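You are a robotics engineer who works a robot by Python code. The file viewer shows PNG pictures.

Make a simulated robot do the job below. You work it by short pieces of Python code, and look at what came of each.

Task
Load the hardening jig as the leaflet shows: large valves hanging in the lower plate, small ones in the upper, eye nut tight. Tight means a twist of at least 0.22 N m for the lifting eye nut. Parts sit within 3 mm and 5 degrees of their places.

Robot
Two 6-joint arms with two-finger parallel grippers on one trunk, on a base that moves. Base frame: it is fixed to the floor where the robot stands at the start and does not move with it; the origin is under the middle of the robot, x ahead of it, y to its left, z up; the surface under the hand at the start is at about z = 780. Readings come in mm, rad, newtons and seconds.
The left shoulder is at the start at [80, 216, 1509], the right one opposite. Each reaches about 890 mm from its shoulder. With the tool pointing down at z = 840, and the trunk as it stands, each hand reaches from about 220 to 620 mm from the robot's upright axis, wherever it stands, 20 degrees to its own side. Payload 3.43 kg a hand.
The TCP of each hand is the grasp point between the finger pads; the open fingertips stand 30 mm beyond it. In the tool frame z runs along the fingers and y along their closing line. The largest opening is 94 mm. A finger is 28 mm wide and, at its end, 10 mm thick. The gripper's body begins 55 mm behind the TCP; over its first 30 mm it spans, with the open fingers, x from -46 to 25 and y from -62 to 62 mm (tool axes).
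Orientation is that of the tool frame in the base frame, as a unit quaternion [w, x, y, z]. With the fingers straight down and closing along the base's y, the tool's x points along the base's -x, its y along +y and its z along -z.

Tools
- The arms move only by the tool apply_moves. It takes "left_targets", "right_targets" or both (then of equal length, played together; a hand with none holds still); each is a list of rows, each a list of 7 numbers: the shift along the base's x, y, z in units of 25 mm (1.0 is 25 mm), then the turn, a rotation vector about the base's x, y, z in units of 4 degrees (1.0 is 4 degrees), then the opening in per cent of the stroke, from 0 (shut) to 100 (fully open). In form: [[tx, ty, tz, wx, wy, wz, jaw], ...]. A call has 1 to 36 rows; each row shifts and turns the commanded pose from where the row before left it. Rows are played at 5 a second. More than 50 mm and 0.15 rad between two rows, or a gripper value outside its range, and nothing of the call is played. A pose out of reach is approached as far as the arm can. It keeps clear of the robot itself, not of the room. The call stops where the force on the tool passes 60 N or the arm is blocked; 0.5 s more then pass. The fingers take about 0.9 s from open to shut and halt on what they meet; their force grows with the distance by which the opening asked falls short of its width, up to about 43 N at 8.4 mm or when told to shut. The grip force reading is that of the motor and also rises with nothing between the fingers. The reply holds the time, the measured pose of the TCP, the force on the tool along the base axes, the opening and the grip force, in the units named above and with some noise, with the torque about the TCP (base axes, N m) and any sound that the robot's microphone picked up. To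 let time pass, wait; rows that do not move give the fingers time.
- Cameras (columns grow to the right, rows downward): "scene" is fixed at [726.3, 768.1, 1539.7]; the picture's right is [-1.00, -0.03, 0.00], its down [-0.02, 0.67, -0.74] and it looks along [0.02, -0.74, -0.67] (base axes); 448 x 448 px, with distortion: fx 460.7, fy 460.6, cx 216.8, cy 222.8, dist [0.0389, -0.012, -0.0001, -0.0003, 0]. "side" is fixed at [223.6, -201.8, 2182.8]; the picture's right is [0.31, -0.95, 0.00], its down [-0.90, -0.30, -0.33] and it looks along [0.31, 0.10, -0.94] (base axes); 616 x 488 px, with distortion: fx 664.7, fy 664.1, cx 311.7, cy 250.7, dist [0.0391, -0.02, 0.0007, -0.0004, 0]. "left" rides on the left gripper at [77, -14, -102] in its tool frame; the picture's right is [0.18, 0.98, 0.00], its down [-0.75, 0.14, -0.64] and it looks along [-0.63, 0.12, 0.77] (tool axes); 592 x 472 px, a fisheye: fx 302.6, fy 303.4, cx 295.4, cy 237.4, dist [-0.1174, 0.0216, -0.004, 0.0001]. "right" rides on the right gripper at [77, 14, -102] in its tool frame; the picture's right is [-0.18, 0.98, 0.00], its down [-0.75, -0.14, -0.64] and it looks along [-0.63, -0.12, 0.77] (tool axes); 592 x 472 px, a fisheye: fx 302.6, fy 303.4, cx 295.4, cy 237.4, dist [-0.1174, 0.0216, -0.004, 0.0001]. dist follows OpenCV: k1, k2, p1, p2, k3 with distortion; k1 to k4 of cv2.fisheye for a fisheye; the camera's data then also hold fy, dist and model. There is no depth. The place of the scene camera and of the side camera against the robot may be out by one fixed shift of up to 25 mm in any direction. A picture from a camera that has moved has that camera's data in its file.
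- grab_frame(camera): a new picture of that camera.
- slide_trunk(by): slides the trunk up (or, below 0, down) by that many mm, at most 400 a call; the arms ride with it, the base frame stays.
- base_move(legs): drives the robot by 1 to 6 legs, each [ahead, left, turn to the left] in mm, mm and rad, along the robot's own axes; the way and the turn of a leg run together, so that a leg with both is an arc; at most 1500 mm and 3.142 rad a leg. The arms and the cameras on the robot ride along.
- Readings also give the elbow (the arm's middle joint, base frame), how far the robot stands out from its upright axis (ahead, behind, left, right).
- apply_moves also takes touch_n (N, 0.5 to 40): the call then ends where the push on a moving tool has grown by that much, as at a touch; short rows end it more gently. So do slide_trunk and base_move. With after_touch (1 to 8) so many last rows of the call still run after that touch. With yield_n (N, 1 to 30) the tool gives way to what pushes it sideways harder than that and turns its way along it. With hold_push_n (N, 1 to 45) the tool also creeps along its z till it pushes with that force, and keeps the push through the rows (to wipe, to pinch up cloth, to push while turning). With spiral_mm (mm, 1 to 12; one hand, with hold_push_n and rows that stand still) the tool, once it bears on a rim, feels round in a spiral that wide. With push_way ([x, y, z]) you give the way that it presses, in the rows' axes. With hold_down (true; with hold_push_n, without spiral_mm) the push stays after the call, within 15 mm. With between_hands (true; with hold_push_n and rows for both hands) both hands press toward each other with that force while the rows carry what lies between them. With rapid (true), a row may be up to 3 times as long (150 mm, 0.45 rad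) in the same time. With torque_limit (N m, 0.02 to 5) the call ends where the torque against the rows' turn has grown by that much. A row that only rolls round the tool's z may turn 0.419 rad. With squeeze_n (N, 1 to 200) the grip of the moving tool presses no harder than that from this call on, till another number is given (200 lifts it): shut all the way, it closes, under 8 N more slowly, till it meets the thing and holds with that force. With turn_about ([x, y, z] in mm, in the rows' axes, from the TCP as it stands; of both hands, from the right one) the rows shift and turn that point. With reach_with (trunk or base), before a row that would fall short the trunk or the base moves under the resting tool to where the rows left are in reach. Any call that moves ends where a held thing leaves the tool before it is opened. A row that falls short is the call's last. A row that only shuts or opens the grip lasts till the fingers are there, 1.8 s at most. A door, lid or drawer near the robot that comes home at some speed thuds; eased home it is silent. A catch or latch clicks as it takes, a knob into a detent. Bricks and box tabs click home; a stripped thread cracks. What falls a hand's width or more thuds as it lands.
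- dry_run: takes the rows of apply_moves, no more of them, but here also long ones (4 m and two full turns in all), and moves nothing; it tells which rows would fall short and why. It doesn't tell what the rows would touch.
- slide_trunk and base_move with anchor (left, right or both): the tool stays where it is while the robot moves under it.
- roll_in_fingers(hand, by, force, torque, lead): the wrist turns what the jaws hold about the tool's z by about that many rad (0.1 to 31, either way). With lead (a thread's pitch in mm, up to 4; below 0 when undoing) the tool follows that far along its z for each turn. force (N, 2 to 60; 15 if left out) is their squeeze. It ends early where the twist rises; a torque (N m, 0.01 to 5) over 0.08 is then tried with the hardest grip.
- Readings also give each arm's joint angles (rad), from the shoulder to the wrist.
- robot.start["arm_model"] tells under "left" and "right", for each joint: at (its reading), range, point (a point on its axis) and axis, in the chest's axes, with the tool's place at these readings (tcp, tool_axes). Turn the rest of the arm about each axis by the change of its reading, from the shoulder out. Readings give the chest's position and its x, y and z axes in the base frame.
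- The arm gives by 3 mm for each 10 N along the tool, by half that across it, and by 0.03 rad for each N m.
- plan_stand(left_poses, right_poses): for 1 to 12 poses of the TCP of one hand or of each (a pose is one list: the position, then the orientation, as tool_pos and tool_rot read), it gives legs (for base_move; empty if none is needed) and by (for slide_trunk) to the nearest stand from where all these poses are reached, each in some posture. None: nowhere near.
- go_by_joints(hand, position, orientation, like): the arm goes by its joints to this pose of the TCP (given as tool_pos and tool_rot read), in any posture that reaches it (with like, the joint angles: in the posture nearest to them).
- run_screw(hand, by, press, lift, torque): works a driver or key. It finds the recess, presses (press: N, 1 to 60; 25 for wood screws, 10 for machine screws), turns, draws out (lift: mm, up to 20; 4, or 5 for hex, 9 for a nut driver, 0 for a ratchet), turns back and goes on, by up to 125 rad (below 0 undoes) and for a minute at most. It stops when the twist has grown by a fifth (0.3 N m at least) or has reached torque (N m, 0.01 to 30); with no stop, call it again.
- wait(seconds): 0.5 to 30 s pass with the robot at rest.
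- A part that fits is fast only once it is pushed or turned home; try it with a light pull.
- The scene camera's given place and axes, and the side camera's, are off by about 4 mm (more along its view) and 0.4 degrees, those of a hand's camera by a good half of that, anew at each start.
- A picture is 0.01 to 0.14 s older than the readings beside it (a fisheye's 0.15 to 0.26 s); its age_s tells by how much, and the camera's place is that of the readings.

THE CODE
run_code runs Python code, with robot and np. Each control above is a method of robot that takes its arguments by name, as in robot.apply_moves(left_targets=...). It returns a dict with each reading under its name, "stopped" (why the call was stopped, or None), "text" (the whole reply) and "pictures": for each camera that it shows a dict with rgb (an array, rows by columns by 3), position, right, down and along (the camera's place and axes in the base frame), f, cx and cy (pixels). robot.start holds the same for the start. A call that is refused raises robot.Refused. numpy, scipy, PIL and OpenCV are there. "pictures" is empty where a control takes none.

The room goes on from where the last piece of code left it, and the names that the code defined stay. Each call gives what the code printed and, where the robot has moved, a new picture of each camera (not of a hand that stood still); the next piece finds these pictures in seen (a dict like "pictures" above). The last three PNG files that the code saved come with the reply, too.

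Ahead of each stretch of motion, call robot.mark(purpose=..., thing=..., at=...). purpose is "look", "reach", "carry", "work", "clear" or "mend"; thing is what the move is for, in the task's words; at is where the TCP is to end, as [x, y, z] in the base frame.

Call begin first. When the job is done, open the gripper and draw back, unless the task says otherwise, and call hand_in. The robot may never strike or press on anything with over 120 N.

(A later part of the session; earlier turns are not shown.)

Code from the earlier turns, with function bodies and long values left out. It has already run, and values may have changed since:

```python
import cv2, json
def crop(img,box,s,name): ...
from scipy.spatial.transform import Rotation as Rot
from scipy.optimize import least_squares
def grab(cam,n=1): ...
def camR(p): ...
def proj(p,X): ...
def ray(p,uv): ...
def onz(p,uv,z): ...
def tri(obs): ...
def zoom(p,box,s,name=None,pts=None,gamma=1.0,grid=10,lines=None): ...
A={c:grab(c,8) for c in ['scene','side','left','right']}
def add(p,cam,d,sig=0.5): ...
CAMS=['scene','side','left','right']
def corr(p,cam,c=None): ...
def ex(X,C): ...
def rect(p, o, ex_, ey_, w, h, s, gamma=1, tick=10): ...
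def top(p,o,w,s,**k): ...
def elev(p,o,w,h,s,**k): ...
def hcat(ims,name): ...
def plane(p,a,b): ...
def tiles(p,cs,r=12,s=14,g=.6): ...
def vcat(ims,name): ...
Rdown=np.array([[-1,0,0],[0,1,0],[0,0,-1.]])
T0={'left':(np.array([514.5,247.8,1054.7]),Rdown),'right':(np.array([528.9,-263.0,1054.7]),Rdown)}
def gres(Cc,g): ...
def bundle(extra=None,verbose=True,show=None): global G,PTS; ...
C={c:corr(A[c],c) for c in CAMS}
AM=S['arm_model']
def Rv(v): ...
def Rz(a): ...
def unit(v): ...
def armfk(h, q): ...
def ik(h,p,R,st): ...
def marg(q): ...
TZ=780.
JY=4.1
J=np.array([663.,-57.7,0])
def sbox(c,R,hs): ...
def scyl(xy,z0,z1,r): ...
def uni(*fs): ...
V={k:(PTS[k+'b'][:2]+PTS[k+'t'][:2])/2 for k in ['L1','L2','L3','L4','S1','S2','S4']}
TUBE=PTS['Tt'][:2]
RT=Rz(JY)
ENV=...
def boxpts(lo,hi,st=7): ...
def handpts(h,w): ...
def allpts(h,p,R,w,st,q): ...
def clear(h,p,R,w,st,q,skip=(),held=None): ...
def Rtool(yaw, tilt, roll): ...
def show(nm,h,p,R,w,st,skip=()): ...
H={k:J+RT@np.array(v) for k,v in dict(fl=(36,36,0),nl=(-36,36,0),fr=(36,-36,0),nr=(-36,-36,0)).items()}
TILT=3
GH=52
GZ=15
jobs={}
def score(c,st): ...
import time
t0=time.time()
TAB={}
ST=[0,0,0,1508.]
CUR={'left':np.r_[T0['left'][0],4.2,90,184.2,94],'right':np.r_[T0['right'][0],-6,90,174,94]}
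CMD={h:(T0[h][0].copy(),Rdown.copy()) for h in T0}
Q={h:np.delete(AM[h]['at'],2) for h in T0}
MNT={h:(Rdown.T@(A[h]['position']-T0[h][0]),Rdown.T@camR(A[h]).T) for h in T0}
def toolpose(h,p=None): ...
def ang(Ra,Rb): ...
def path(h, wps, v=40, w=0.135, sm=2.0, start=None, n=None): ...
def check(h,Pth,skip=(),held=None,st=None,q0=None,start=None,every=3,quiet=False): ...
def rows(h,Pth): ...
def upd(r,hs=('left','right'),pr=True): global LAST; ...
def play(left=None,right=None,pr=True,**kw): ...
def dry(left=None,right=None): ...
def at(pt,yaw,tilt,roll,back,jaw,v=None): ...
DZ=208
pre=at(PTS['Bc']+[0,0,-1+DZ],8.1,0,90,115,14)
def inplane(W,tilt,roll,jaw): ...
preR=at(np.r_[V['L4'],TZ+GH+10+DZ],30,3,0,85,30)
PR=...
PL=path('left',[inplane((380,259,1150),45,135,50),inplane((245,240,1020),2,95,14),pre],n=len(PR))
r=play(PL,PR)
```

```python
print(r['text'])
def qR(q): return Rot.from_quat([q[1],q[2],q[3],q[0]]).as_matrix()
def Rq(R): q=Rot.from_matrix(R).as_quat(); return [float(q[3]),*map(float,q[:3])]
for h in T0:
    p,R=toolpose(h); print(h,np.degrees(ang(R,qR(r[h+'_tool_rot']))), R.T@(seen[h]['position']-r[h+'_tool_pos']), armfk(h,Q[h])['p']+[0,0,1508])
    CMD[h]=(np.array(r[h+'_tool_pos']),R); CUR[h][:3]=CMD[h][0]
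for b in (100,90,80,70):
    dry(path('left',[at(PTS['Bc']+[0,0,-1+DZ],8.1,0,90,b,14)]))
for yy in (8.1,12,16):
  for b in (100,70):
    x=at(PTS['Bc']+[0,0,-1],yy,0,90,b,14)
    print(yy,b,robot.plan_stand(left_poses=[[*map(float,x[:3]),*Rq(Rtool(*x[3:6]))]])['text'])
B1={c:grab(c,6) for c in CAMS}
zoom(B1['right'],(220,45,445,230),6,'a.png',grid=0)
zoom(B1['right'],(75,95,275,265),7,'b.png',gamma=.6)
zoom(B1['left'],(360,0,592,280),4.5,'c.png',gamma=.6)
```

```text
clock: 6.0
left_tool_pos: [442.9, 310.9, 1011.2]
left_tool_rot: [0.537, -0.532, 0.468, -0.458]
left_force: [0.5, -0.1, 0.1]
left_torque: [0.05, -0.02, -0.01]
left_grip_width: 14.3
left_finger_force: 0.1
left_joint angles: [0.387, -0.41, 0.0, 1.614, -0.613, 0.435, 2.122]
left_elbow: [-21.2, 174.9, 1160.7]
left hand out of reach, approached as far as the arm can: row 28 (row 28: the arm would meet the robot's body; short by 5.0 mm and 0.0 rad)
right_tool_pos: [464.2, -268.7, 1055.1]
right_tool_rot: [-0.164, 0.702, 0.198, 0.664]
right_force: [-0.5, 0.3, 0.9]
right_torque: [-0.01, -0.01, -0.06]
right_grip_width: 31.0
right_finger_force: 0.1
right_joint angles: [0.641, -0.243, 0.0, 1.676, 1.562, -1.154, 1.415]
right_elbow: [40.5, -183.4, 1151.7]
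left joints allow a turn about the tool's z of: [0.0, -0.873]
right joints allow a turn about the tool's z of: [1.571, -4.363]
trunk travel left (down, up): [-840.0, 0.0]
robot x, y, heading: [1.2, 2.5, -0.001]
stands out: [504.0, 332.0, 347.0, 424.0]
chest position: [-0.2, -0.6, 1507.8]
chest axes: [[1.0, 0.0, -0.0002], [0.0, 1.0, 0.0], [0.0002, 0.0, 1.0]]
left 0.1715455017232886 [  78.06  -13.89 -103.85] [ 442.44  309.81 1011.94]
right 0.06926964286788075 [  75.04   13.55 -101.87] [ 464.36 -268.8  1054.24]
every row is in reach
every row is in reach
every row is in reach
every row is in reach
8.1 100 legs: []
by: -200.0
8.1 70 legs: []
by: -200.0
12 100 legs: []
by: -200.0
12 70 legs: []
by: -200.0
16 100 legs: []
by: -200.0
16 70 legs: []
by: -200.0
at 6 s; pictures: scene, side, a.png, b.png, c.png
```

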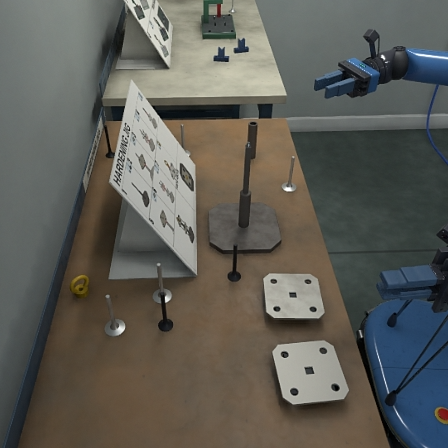

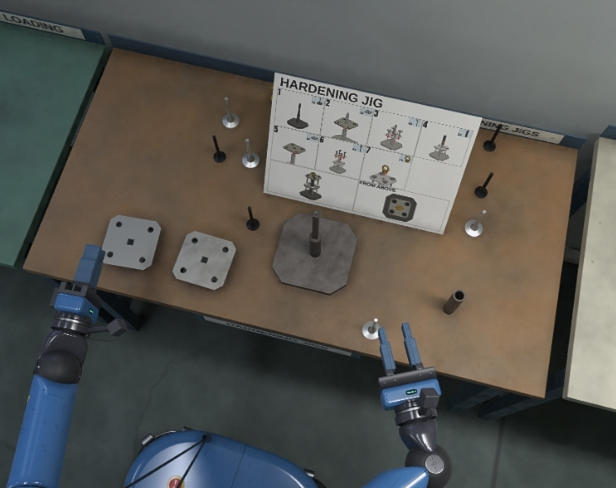

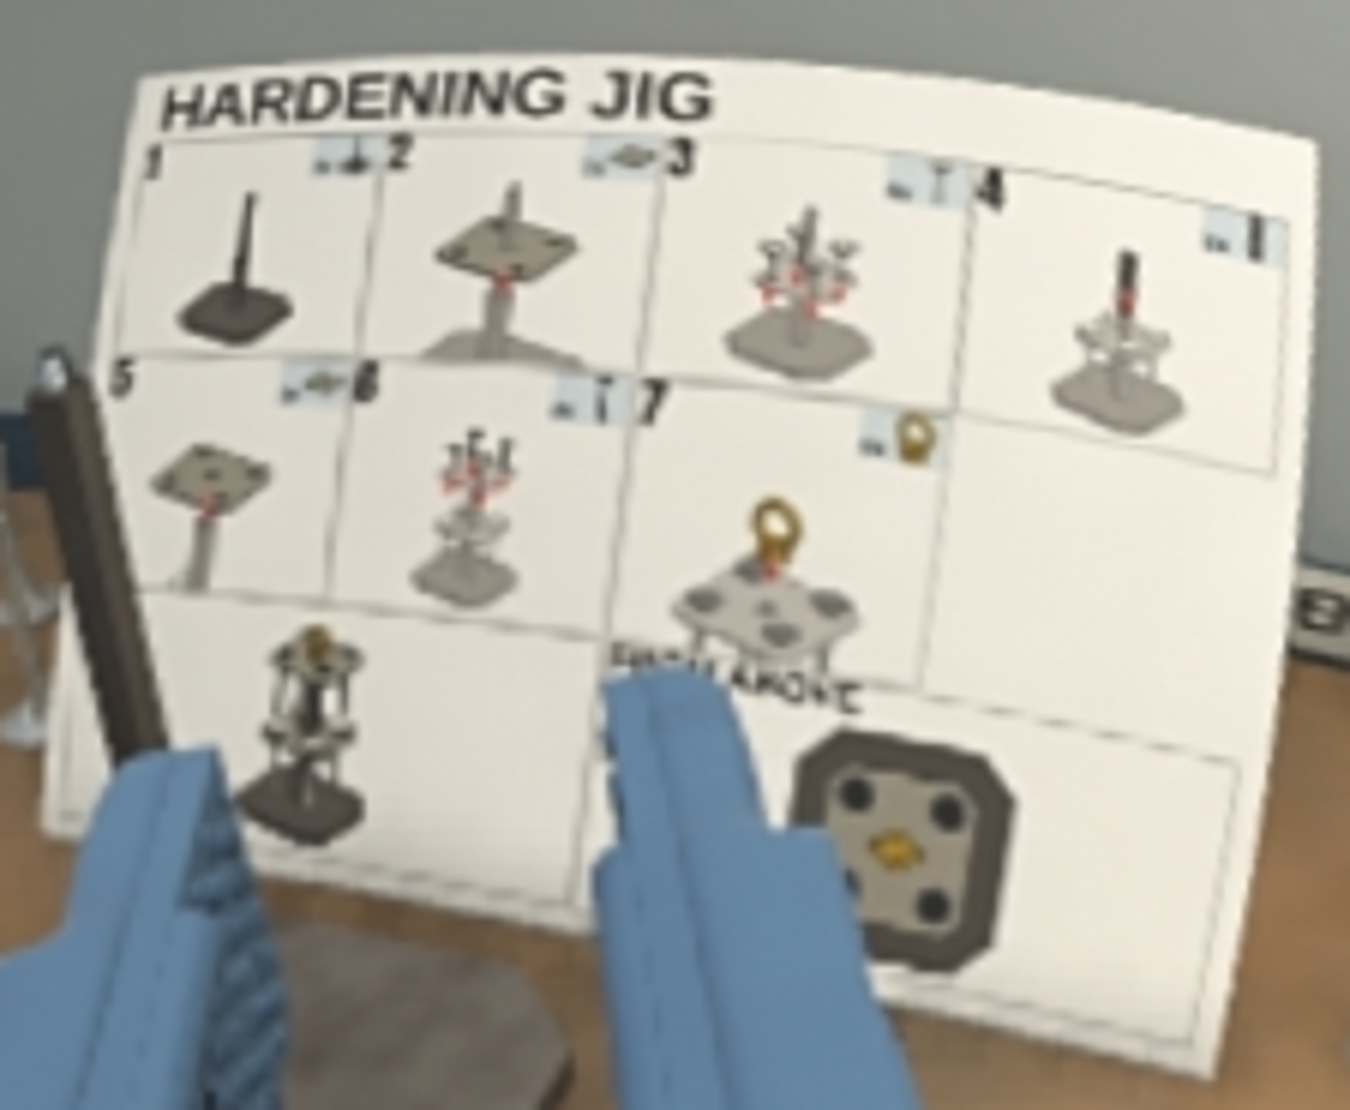

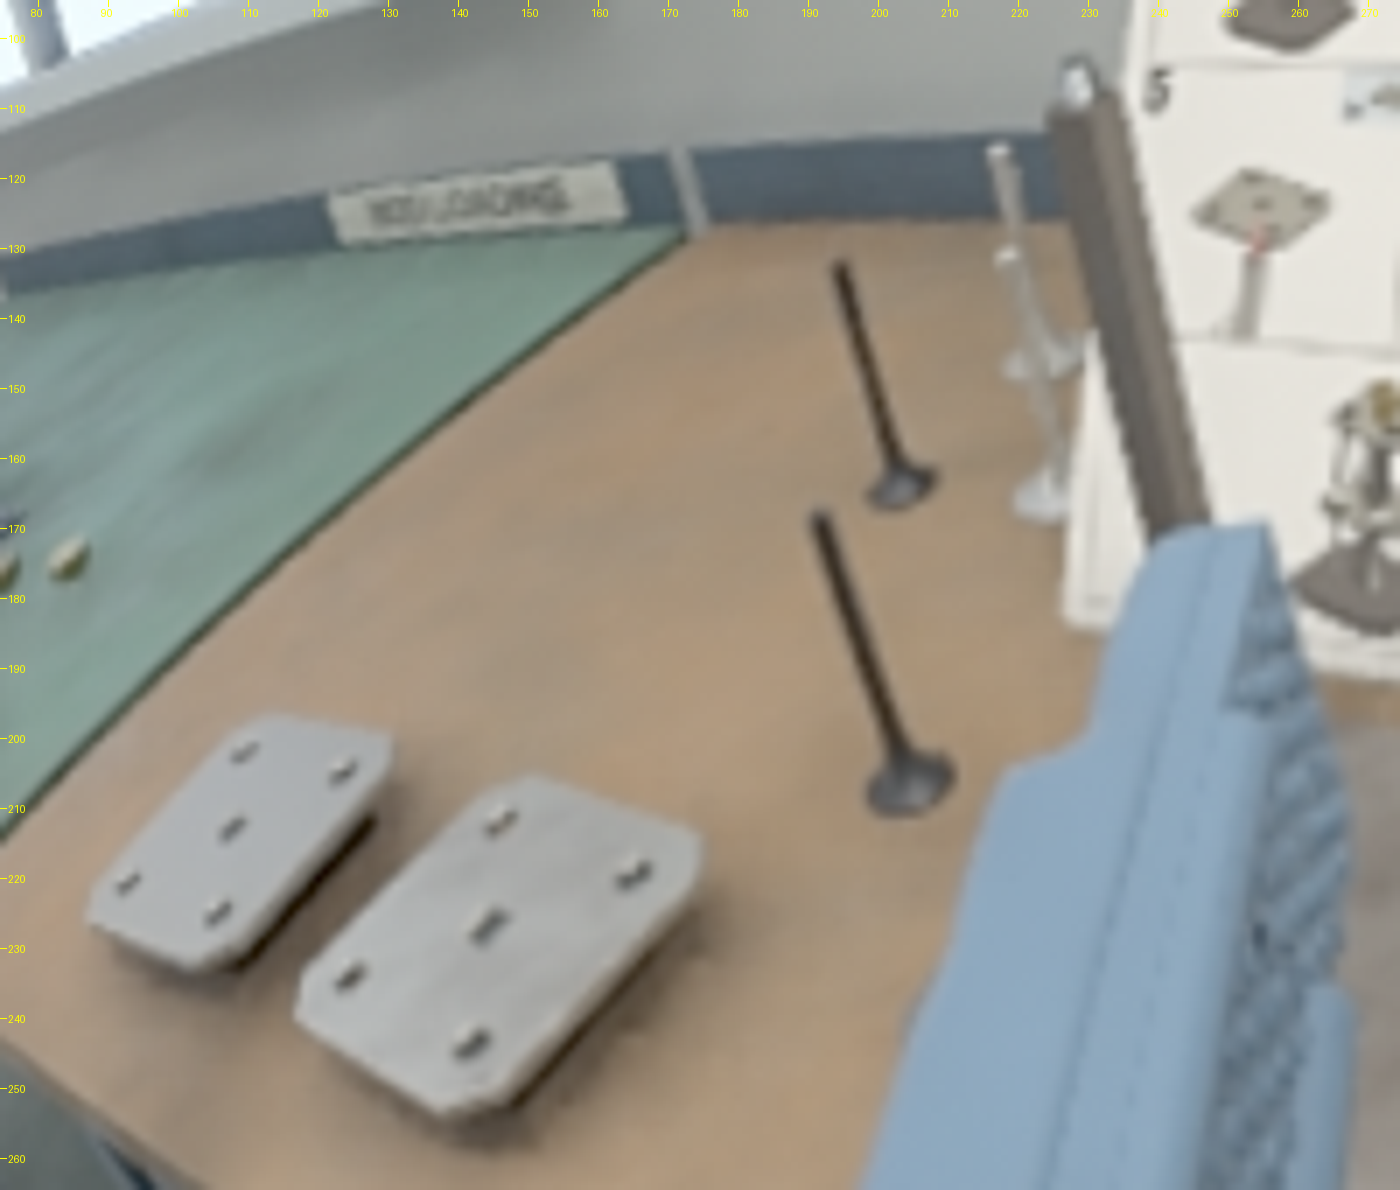

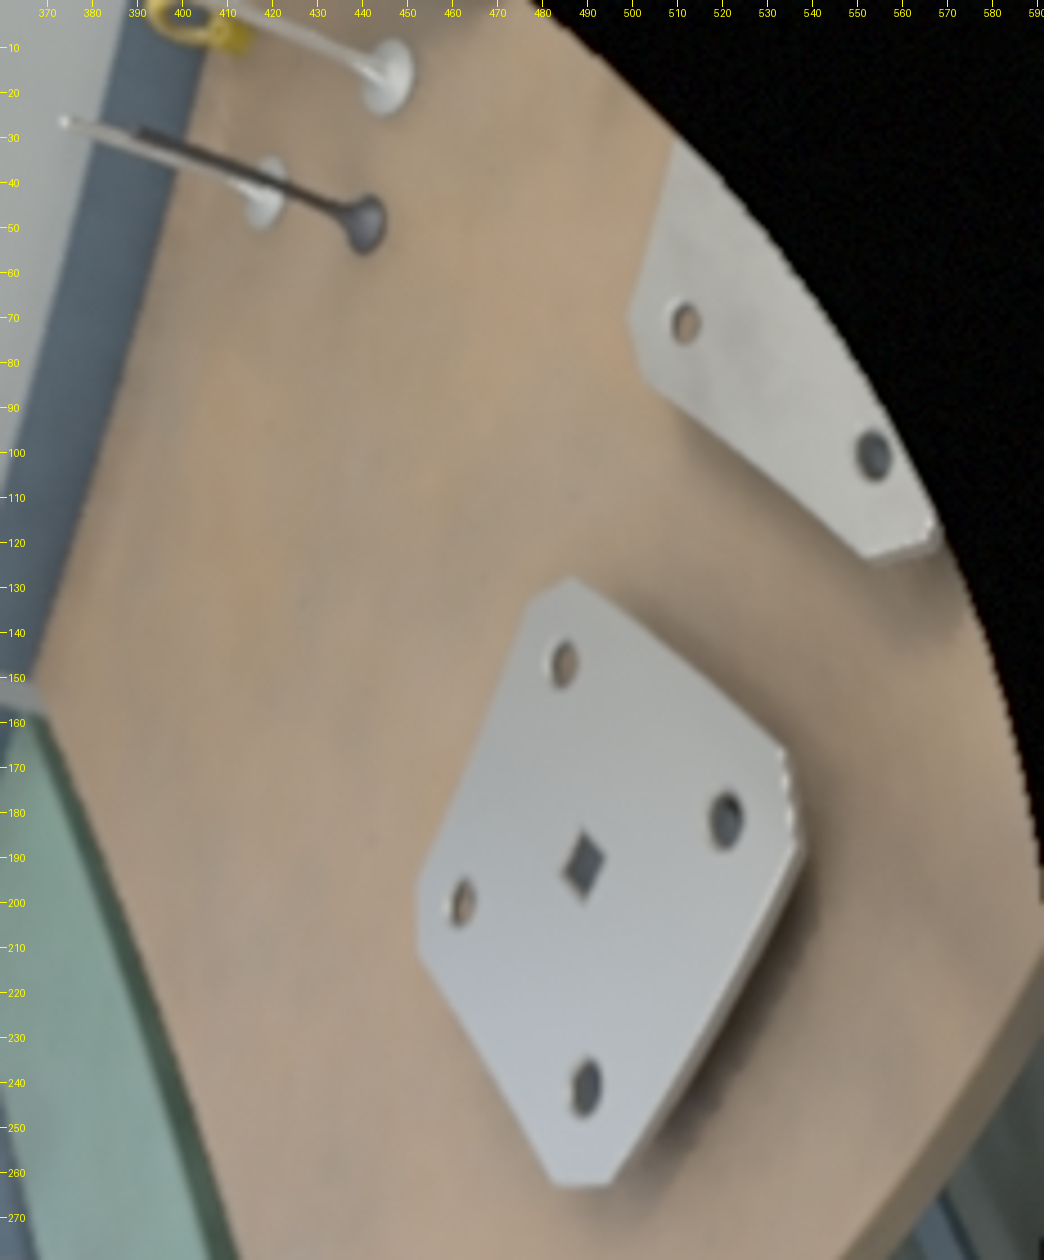

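```python
oL=dict(Bc=(489.3,191.9),Bfm=(484.2,147.1),Bnm=(520.6,181.7),Bfp=(461.9,199.9),Bnp=(489.7,241.3),Afp=(511.3,71.3),Anp=(553.3,100.8),L1t=(373.9,26.6),S1b=(440.8,49.3),L2b=(445.7,16.6),L1b=(418.6,42.4))
oR=dict(Pt=(228.4,103.5),L1t=(217.1,115.9),L2t=(218.4,131.1),S1t=(194.5,131.9),S1b=(203.5,164.1),S2t=(191.6,167.9),S2b=(204.6,206.6),Ac=(144.4,226.5),Bc=(107.6,212.8),Anm=(141.8,243.2))
def miss(p,uv,X):
    d=ray(p,uv)[0]; v=X-p['position']; return d*(v@d)-v
for h,o in(('left',oL),('right',oR)):
    p=corr(B1[h],h); print(h,B1[h]['position'],seen[h]['position'])
    for k,uv in o.items(): print(k,proj(p,PTS[k])[0]-uv,miss(p,uv,PTS[k]))
```

```text
left [ 351.5  218.5 1024.6] [ 351.5  218.5 1024.6]
Bc [-0.22 -0.77] [-0.6   0.45 -0.31]
Bfm [ 0.96 -0.63] [0.18 1.32 0.73]
Bnm [ 0.15 -1.01] [-0.45  0.85 -0.06]
Bfp [ 0.3  -0.47] [-0.21  0.62  0.22]
Bnp [-0.11 -0.41] [-0.35  0.18 -0.14]
Afp [ 1.05 -0.54] [0.65 1.49 0.64]
Anp [ 0.61 -1.28] [0.18 1.68 0.01]
L1t [ 1.56 -0.72] [0.49 2.75 2.4 ]
S1b [ 1.36 -0.22] [0.91 1.71 1.89]
L2b [2.06 0.16] [1.72 1.74 3.07]
L1b [ 1.94 -0.08] [1.32 2.11 3.37]
right [ 385.5 -326.2 1136.9] [ 385.5 -326.2 1136.9]
Pt [4.42 7.09] [-0.24  4.46 11.32]
L1t [6.5  8.78] [-1.99 13.44 29.08]
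L2t [7.08 8.3 ] [-2.23 13.3  23.85]
S1t [6.55 9.39] [-1.14 12.33 28.26]
S1b [8.26 9.23] [-2.13 18.07 28.88]
S2t [7.63 8.91] [-1.28 12.09 20.55]
S2b [9.42 8.65] [-2.16 17.47 21.16]
Ac [ 9.27 10.23] [-1.38 15.66 25.08]
Bc [ 8.99 10.83] [-2.83 15.82 34.28]
Anm [10.3  10.33] [-2.08 16.39 24.09]
at 6 s; pictures: none, as the robot has not moved
```

```python
r=robot.wait(seconds=.5); upd(r)
B2={c:grab(c,6) for c in CAMS}
def track(p0,p1,uv,rad=7,srch=16):
    g0=p0['rgbf'].mean(2).astype(np.float32); g1=p1['rgbf'].mean(2).astype(np.float32)
    t=cv2.getRectSubPix(g0,(2*rad+1,2*rad+1),tuple(map(float,uv))); s=cv2.getRectSubPix(g1,(2*(rad+srch)+1,)*2,tuple(map(float,uv)))
    t=cv2.resize(t,None,fx=5,fy=5,interpolation=cv2.INTER_CUBIC); s=cv2.resize(s,None,fx=5,fy=5,interpolation=cv2.INTER_CUBIC)
    m=cv2.matchTemplate(s,t,cv2.TM_CCOEFF_NORMED); j,i=np.unravel_index(m.argmax(),m.shape); return np.array(uv)+[i/5-srch,j/5-srch],m.max()
for h,o in(('left',oL),('right',oR)):
    p=corr(B2[h],h); print(h,B2[h]['position'],B2[h]['age_s'],B1[h]['age_s'])
    for k,uv in o.items():
        uv2,sc=track(B1[h],B2[h],uv); print(k,uv2-uv,round(sc,2),proj(p,PTS[k])[0]-uv2,miss(p,uv2,PTS[k]))
```

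```text
t 6.5 stopped: None chest [-0.4, -0.6, 1507.8]
left pos [ 440.93  308.66 1009.73] err [-1.97 -2.24 -1.47] rot err deg [ 0.03 -0.01  0.05] read [442.9, 310.7, 1011.6] 
  F [0.4, -0.9, -0.4] T [-0.01, -0.03, 0.01] w 14.3 gf 0.2 q [ 0.38 -0.41  1.61 -0.61  0.43  2.12]
right pos [ 464.96 -269.58 1055.96] err [ 0.76 -0.88  0.86] rot err deg [-0.16 -0.14  0.13] read [464.5, -269.4, 1055.6] 
  F [-0.1, -0.7, 0.3] T [0.01, -0.01, 0.0] w 31.0 gf 0.0 q [ 0.64 -0.24  1.68  1.56 -1.15  1.42]
left [ 351.5  218.2 1024.8] 0.164 0.19
Bc [1.2 0. ] 1.0 [-1.29 -0.75] [-1.12 -0.33 -1.21]
Bfm [1.4 0. ] 1.0 [-0.29 -0.6 ] [-0.47  0.36 -0.38]
Bnm [1.4 0.2] 1.0 [-1.14 -1.13] [-1.24 -0.02 -0.98]
Bfp [1. 0.] 1.0 [-0.54 -0.5 ] [-0.62  0.04 -0.63]
Bnp [0.8 0. ] 1.0 [-0.79 -0.42] [-0.68 -0.29 -0.7 ]
Afp [1.8 0.6] 1.0 [-0.59 -1.05] [-0.63  0.73 -0.78]
Anp [1.2 1. ] 0.92 [-0.46 -2.12] [-0.83  1.56 -0.8 ]
L1t [ 2.  -0.2] 0.98 [-0.26 -0.59] [-0.23  1.15 -0.73]
S1b [2.  0.2] 0.99 [-0.47 -0.46] [-0.47  0.44 -0.89]
L2b [2.2 0.6] 1.0 [ 0.02 -0.48] [ 0.02  1.05 -0.22]
L1b [2.  0.2] 0.99 [ 0.1  -0.35] [-0.03  0.92 -0.  ]
right [ 386.6 -327.2 1137.7] 0.241 0.233
Pt [4.6 6.6] 0.93 [-0.79  1.16] [ 1.24 -0.75  1.24]
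L1t [5.8 7.8] 0.95 [0.51 1.19] [0.45 1.19 3.56]
L2t [6.4 7.8] 0.96 [0.36 0.78] [0.29 0.78 1.98]
S1t [6.6 8.6] 0.99 [-0.33  0.95] [ 1.63 -0.39  1.91]
S1b [7.4 8. ] 0.99 [0.46 1.41] [1.14 1.38 3.58]
S2t [7.2 7.6] 0.99 [-0.12  1.59] [1.78 0.27 2.54]
S2b [7.6 7.4] 0.66 [1.15 1.52] [0.38 2.42 3.25]
Ac [8.4 9. ] 0.99 [0.22 1.23] [1.3  0.88 2.03]
Bc [8.4 9.2] 0.98 [0.13 1.4 ] [1.87 0.91 2.79]
Anm [9.  8.4] 0.99 [0.56 1.94] [1.71 1.66 3.07]
at 7 s; pictures: scene, side
```

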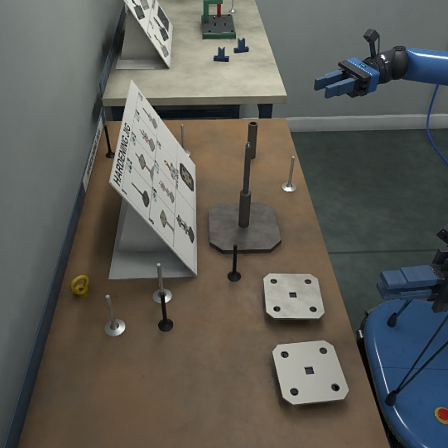

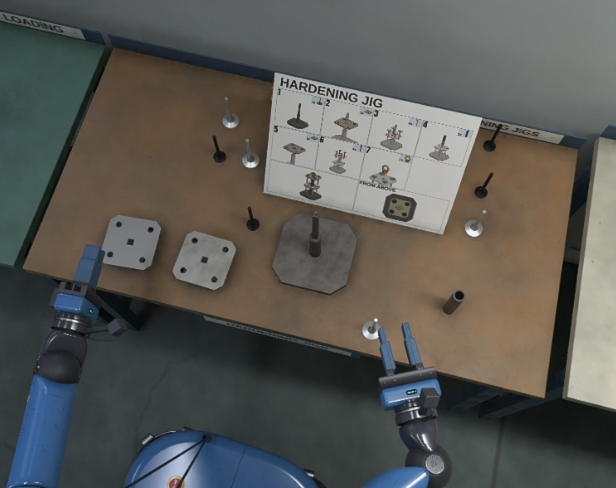

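```python
robot.mark(purpose='reach',thing='lower plate',at=[443,311,806])
r=robot.slide_trunk(by=-205)
print(r['stopped'])
def sync(r,hs=('left','right')):
    for h in hs:
        CMD[h]=(np.array(r[h+'_tool_pos']),toolpose(h)[1]); CUR[h][:3]=CMD[h][0]
r=robot.wait(seconds=.5); sync(r); upd(r)
B3={c:grab(c,6) for c in CAMS}
zoom(B3['left'],(220,0,420,260),5,'a.png',gamma=.6)
```

```text
None
t 10.1 stopped: None chest [-0.6, 0.3, 1304.3]
left pos [439.67 309.6  805.92] err [-2.63  0.5  -0.78] rot err deg [0. 0. 0.] read [442.3, 309.1, 806.7] 
  F [0.6, 0.5, 0.1] T [-0.03, -0.01, -0.02] w 14.3 gf 0.1 q [ 0.39 -0.41  1.62 -0.61  0.43  2.12]
right pos [ 466.25 -268.39  851.55] err [ 0.05 -0.49  1.45] rot err deg [0. 0. 0.] read [466.2, -267.9, 850.1] 
  F [-0.2, 0.1, 0.2] T [0.0, 0.01, -0.01] w 31.0 gf 0.1 q [ 0.64 -0.24  1.68  1.56 -1.15  1.42]
at 10 s; pictures: scene, right, left, side, a.png
```

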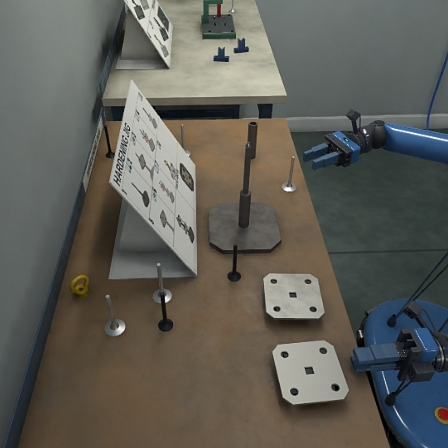

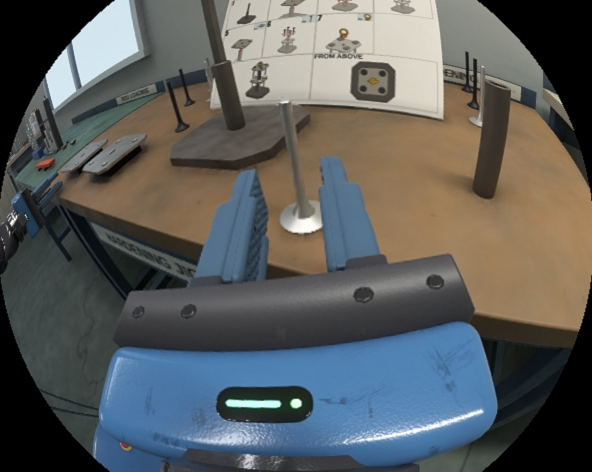

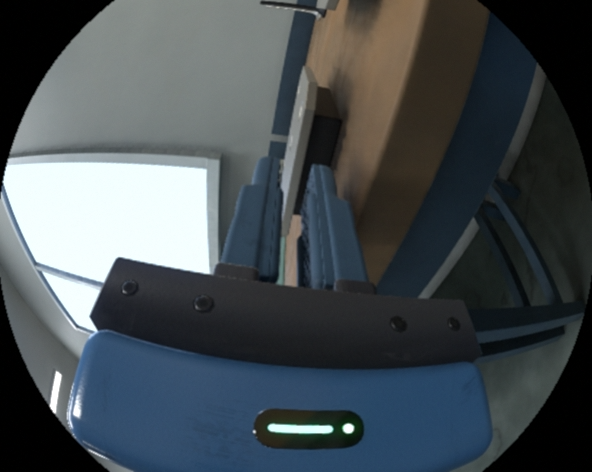

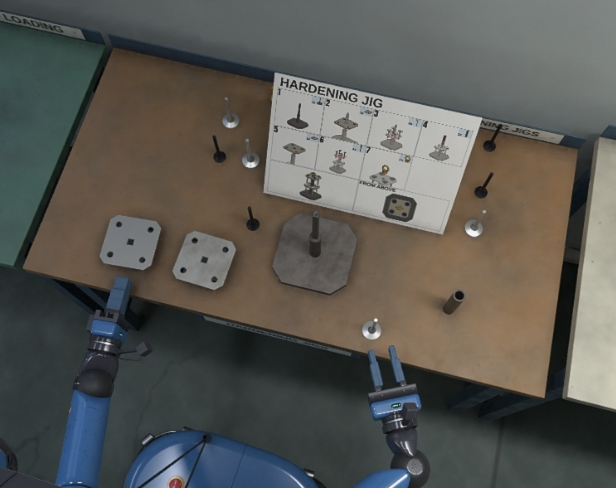

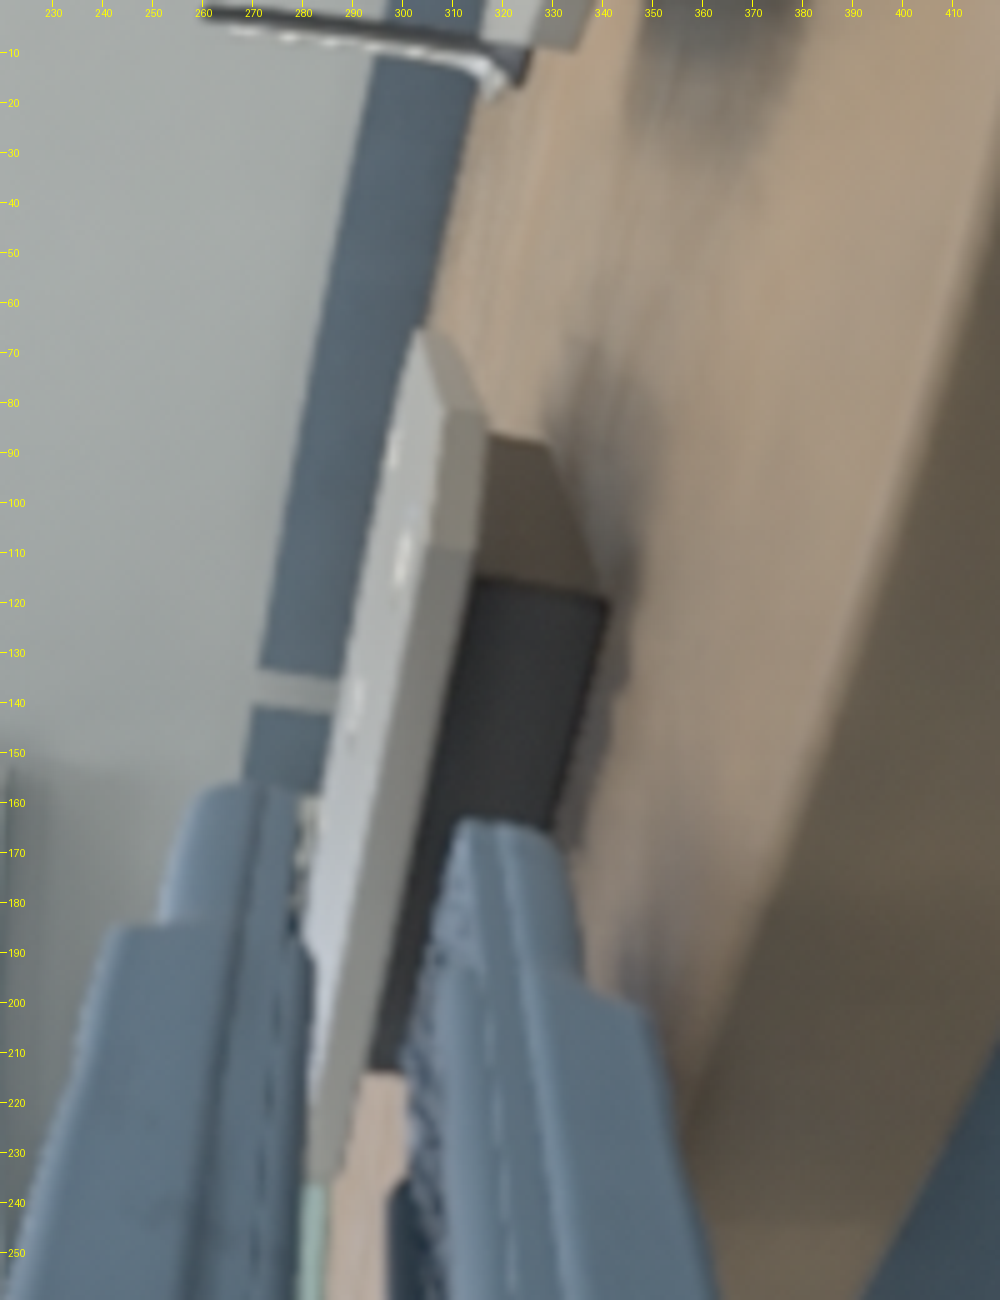

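```python
p=corr(B3['left'],'left'); tp,tR=toolpose('left',B3['left'])
def f(x):
    c=np.array([x[0],x[1],0]); R=Rz(x[3]); zt=x[2]; zb=zt-x[4]; a,b=x[5],x[6]
    M=np.array([(-58,-44,zt),(-58,-44,zb),(-44,-58,zt),(-44,-58,zb),(44,-58,zt),(-58,44,zt),(-58,44,zb),(-a,-b,x[7]),(a,-b,x[7])])
    uv=np.array([(304.5,108.3),(314,109.7),(308.7,81),(316.8,82.8),(303,65),(280.5,236),(287.5,236),(341.3,119.5),(329,88.3)])
    return np.r_[(proj(p,c+M@R.T)-uv).ravel()/.5,(proj(p,c+R@[-a,b,795])[0,1]-213.8)/.5,(x[:2]-PTS['Bc'][:2])/2,(x[3]-8.1)/.3]
s=least_squares(f,[554,335,805,8.1,6,35,35,780]); print(s.x,s.fun,tp,tR)
zoom(B3['right'],(160,0,340,250),5.5,'a.png',gamma=.7)
pr=corr(B3['right'],'right')
hcat([elev(pr,np.r_[V['L4'],830],60,130,8,gamma=.7),elev(pr,np.r_[TUBE,840],60,130,8,gamma=.7),elev(pr,J+[0,0,860],60,170,6,gamma=.7)],'b.png')
```

```text
[550.49 335.19 804.43   7.65   4.91  41.4   37.74 780.15] [ 0.47  0.95 -0.21  1.34 -0.41 -0.53  0.66 -1.    1.73 -1.75 -1.04 -2.24 -0.55 -0.33  1.53 -1.9  -2.47  4.41  1.51 -1.65 -0.2  -1.49] [439.67 309.6  805.92] [[ 0.15 -0.01  0.99]
 [-0.99  0.01  0.15]
 [-0.01 -1.   -0.01]]
at 10 s; pictures: a.png, b.png
```

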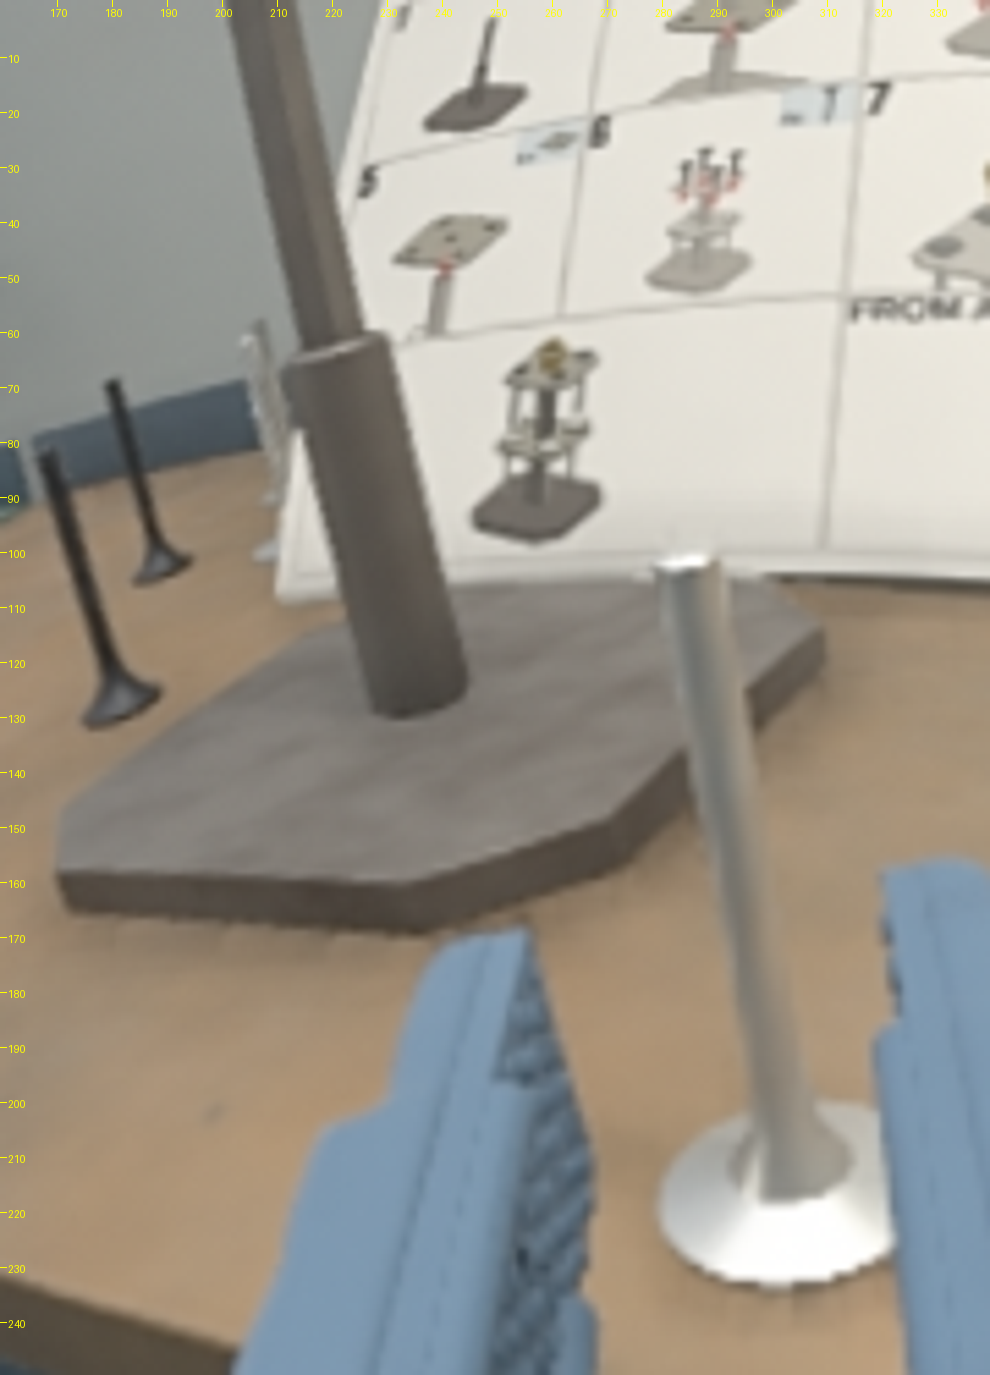

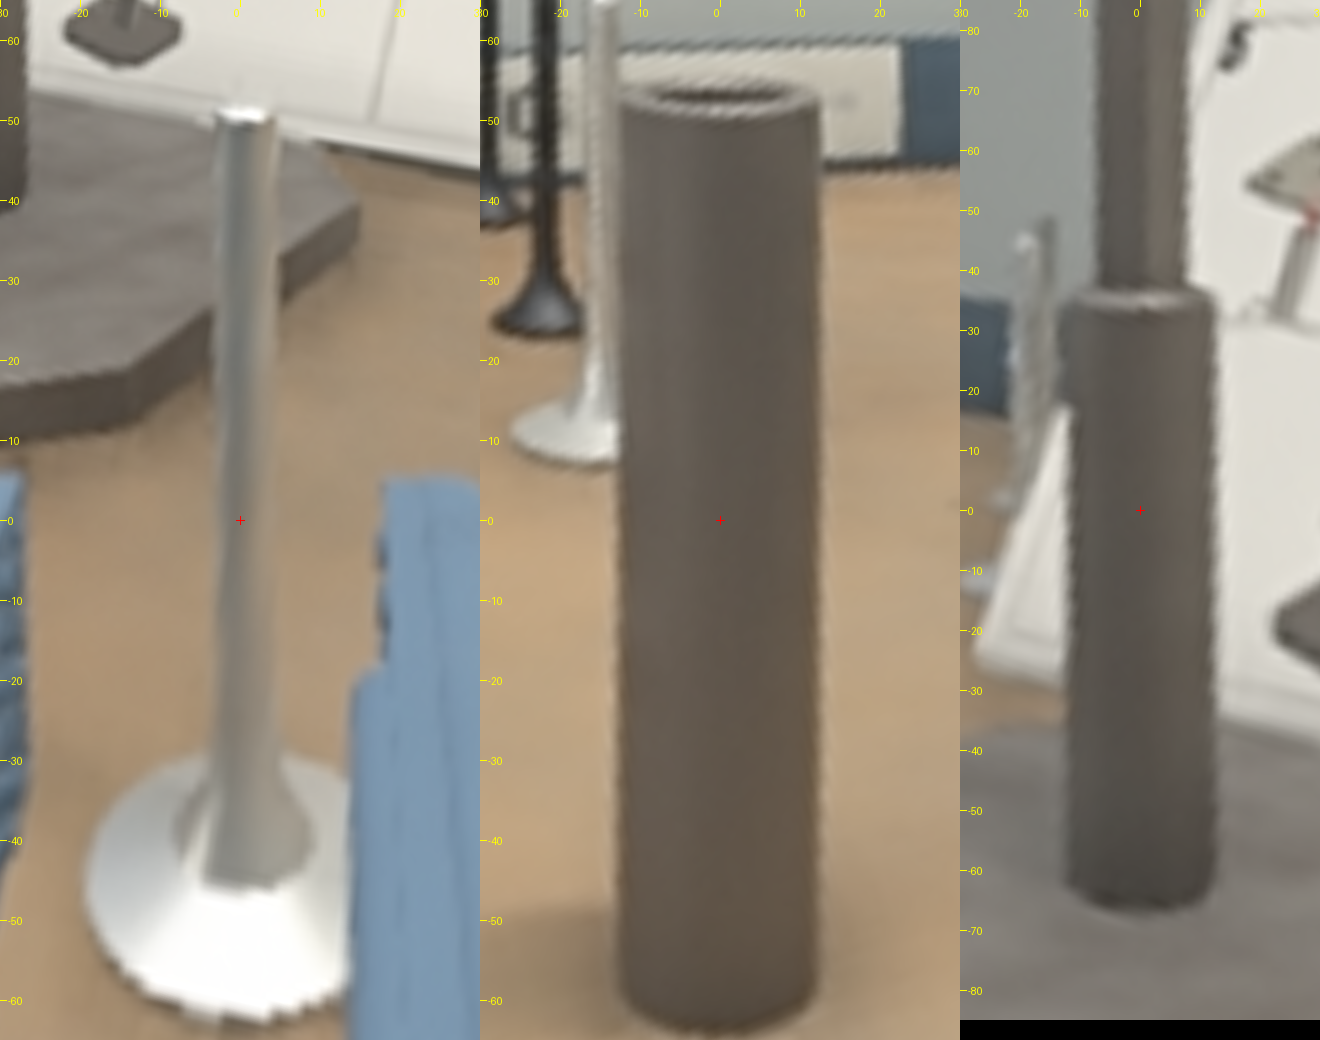

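```python
c=np.array([550.5,335.2,0]);R=Rz(8)
for z in (778.5,779.5,780.5):
    print(z,((onz(p,[(341.3,119.5),(329,88.3),(329.7,164.5),(335.8,140)],z)-c)@R)[:,:2].ravel())
print(np.degrees(Rot.from_matrix(tR@Rtool(8.1,0,90).T).as_rotvec()))
hcat([top(corr(B2['left'],'left'),PTS['Bc']+[-.8,0,-5.8],130,5,gamma=.6),top(C['left'],PTS['Bc']+[0,0,-5],130,5,gamma=.5)],'a.png')
hcat([top(C['scene'],PTS['Bc']+[0,0,-5],130,5,gamma=.5),top(C['scene'],PTS['Ac']+[0,0,-5],130,5,gamma=.5)],'b.png')
```

```text
778.5 [-32.52 -34.19  48.17 -39.06 -32.27  -0.64 -31.64 -18.93]
779.5 [-37.17 -35.51  41.44 -40.25 -36.92  -2.83 -36.31 -20.65]
780.5 [-41.81 -36.83  34.71 -41.45 -41.57  -5.01 -40.98 -22.36]
[0.75 0.48 0.28]
at 10 s; pictures: a.png, b.png
```

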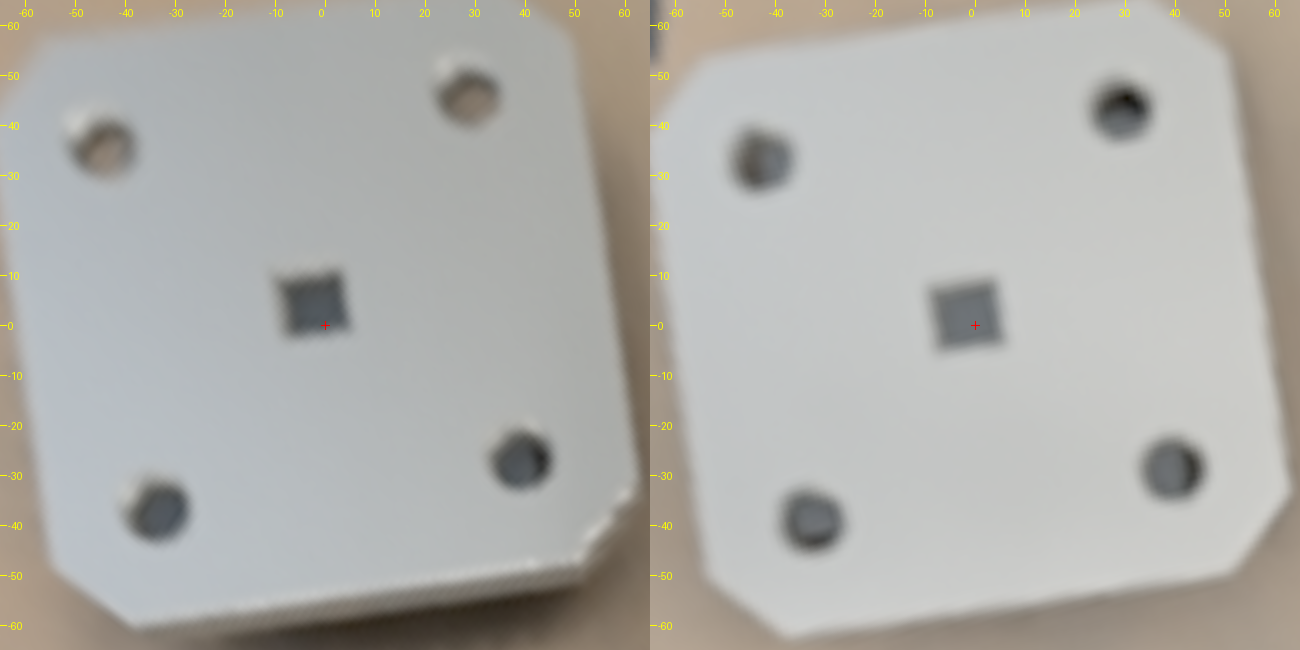

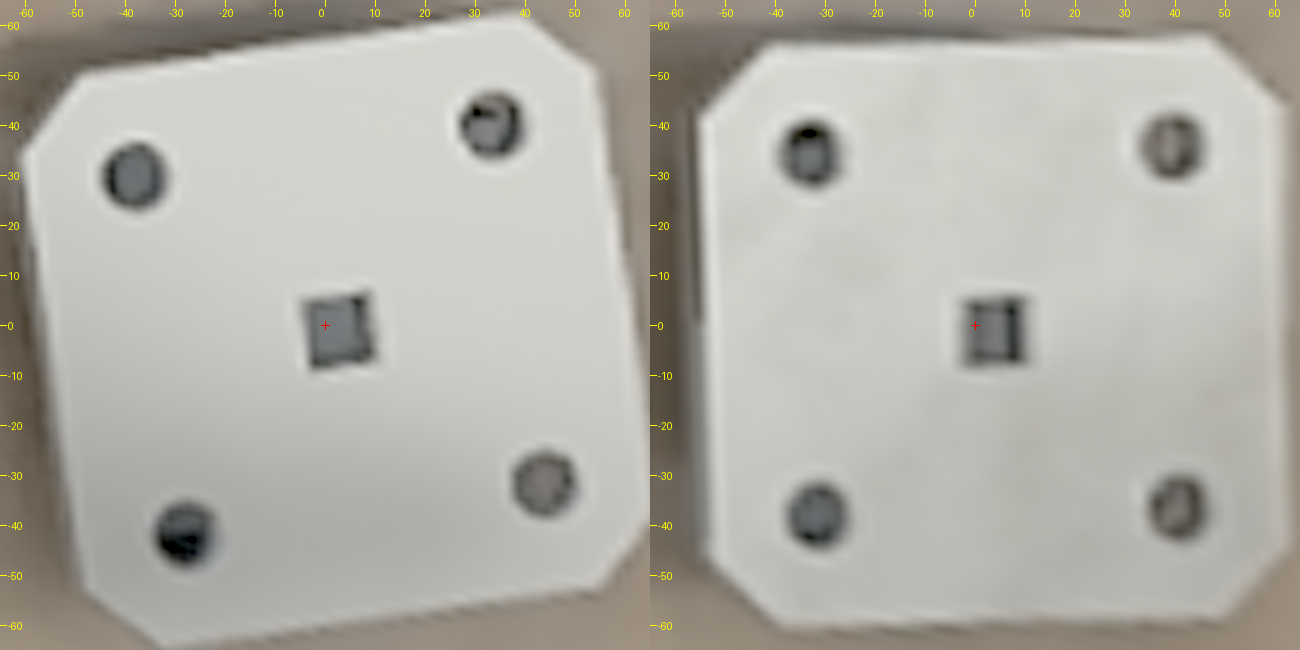

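```python
p0=CMD['left'][0].copy(); g=p0+[40.5,15.7,-1.6]
Pth=path('left',[at(g,8,0,90,22,14.3),at(g,8,0,90,0,14.3)],v=6,sm=1)
r=robot.dry_run(left_targets=rows('left',Pth)); print(r['text'])
if 'every row' in r['text']:
    robot.mark(purpose='reach',thing='lower plate',at=g.tolist())
    r=play(Pth,touch_n=4)
    def look(cams=CAMS,n=6):
        r=robot.wait(seconds=.5); upd(r,[c for c in cams if c in T0]); return {c:corr(grab(c,n),c) for c in cams}
    B4=look(['left','side','scene'])
    tp,tR=toolpose('left',B4['left'])
    hcat([zoom(B4['left'],(230,0,400,290),4,gamma=.6),rect(B4['left'],tp+tR@[14,0,10],tR[:,2],-tR[:,1],110,70,8,gamma=.6)],'a.png')
```

```text
every row is in reach
t 12.4 stopped: None chest [-0.6, 0.3, 1304.3]
left pos [481.59 323.72 802.88] err [-1.21 -1.08 -2.22] rot err deg [ 0.36 -0.07 -0.18] read [481.3, 324.1, 805.0] 
  F [-0.8, -0.1, 0.2] T [-0.02, 0.03, -0.04] w 14.3 gf 0.1 q [ 0.39 -0.3   1.53 -0.66  0.43  2.18]
  > left joints allow a turn about the tool's z of: [5.236, -0.698]
t 12.9 stopped: None chest [-0.6, 0.3, 1304.3]
left pos [481.69 323.72 802.97] err [-1.11 -1.08 -2.13] rot err deg [ 0.36 -0.06 -0.18] read [481.4, 324.1, 805.0] 
  F [0.1, -0.1, -1.2] T [0.0, 0.03, -0.01] w 14.3 gf 0.1 q [ 0.39 -0.3   1.53 -0.66  0.43  2.18]
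at 13 s; pictures: scene, left, side, a.png
```

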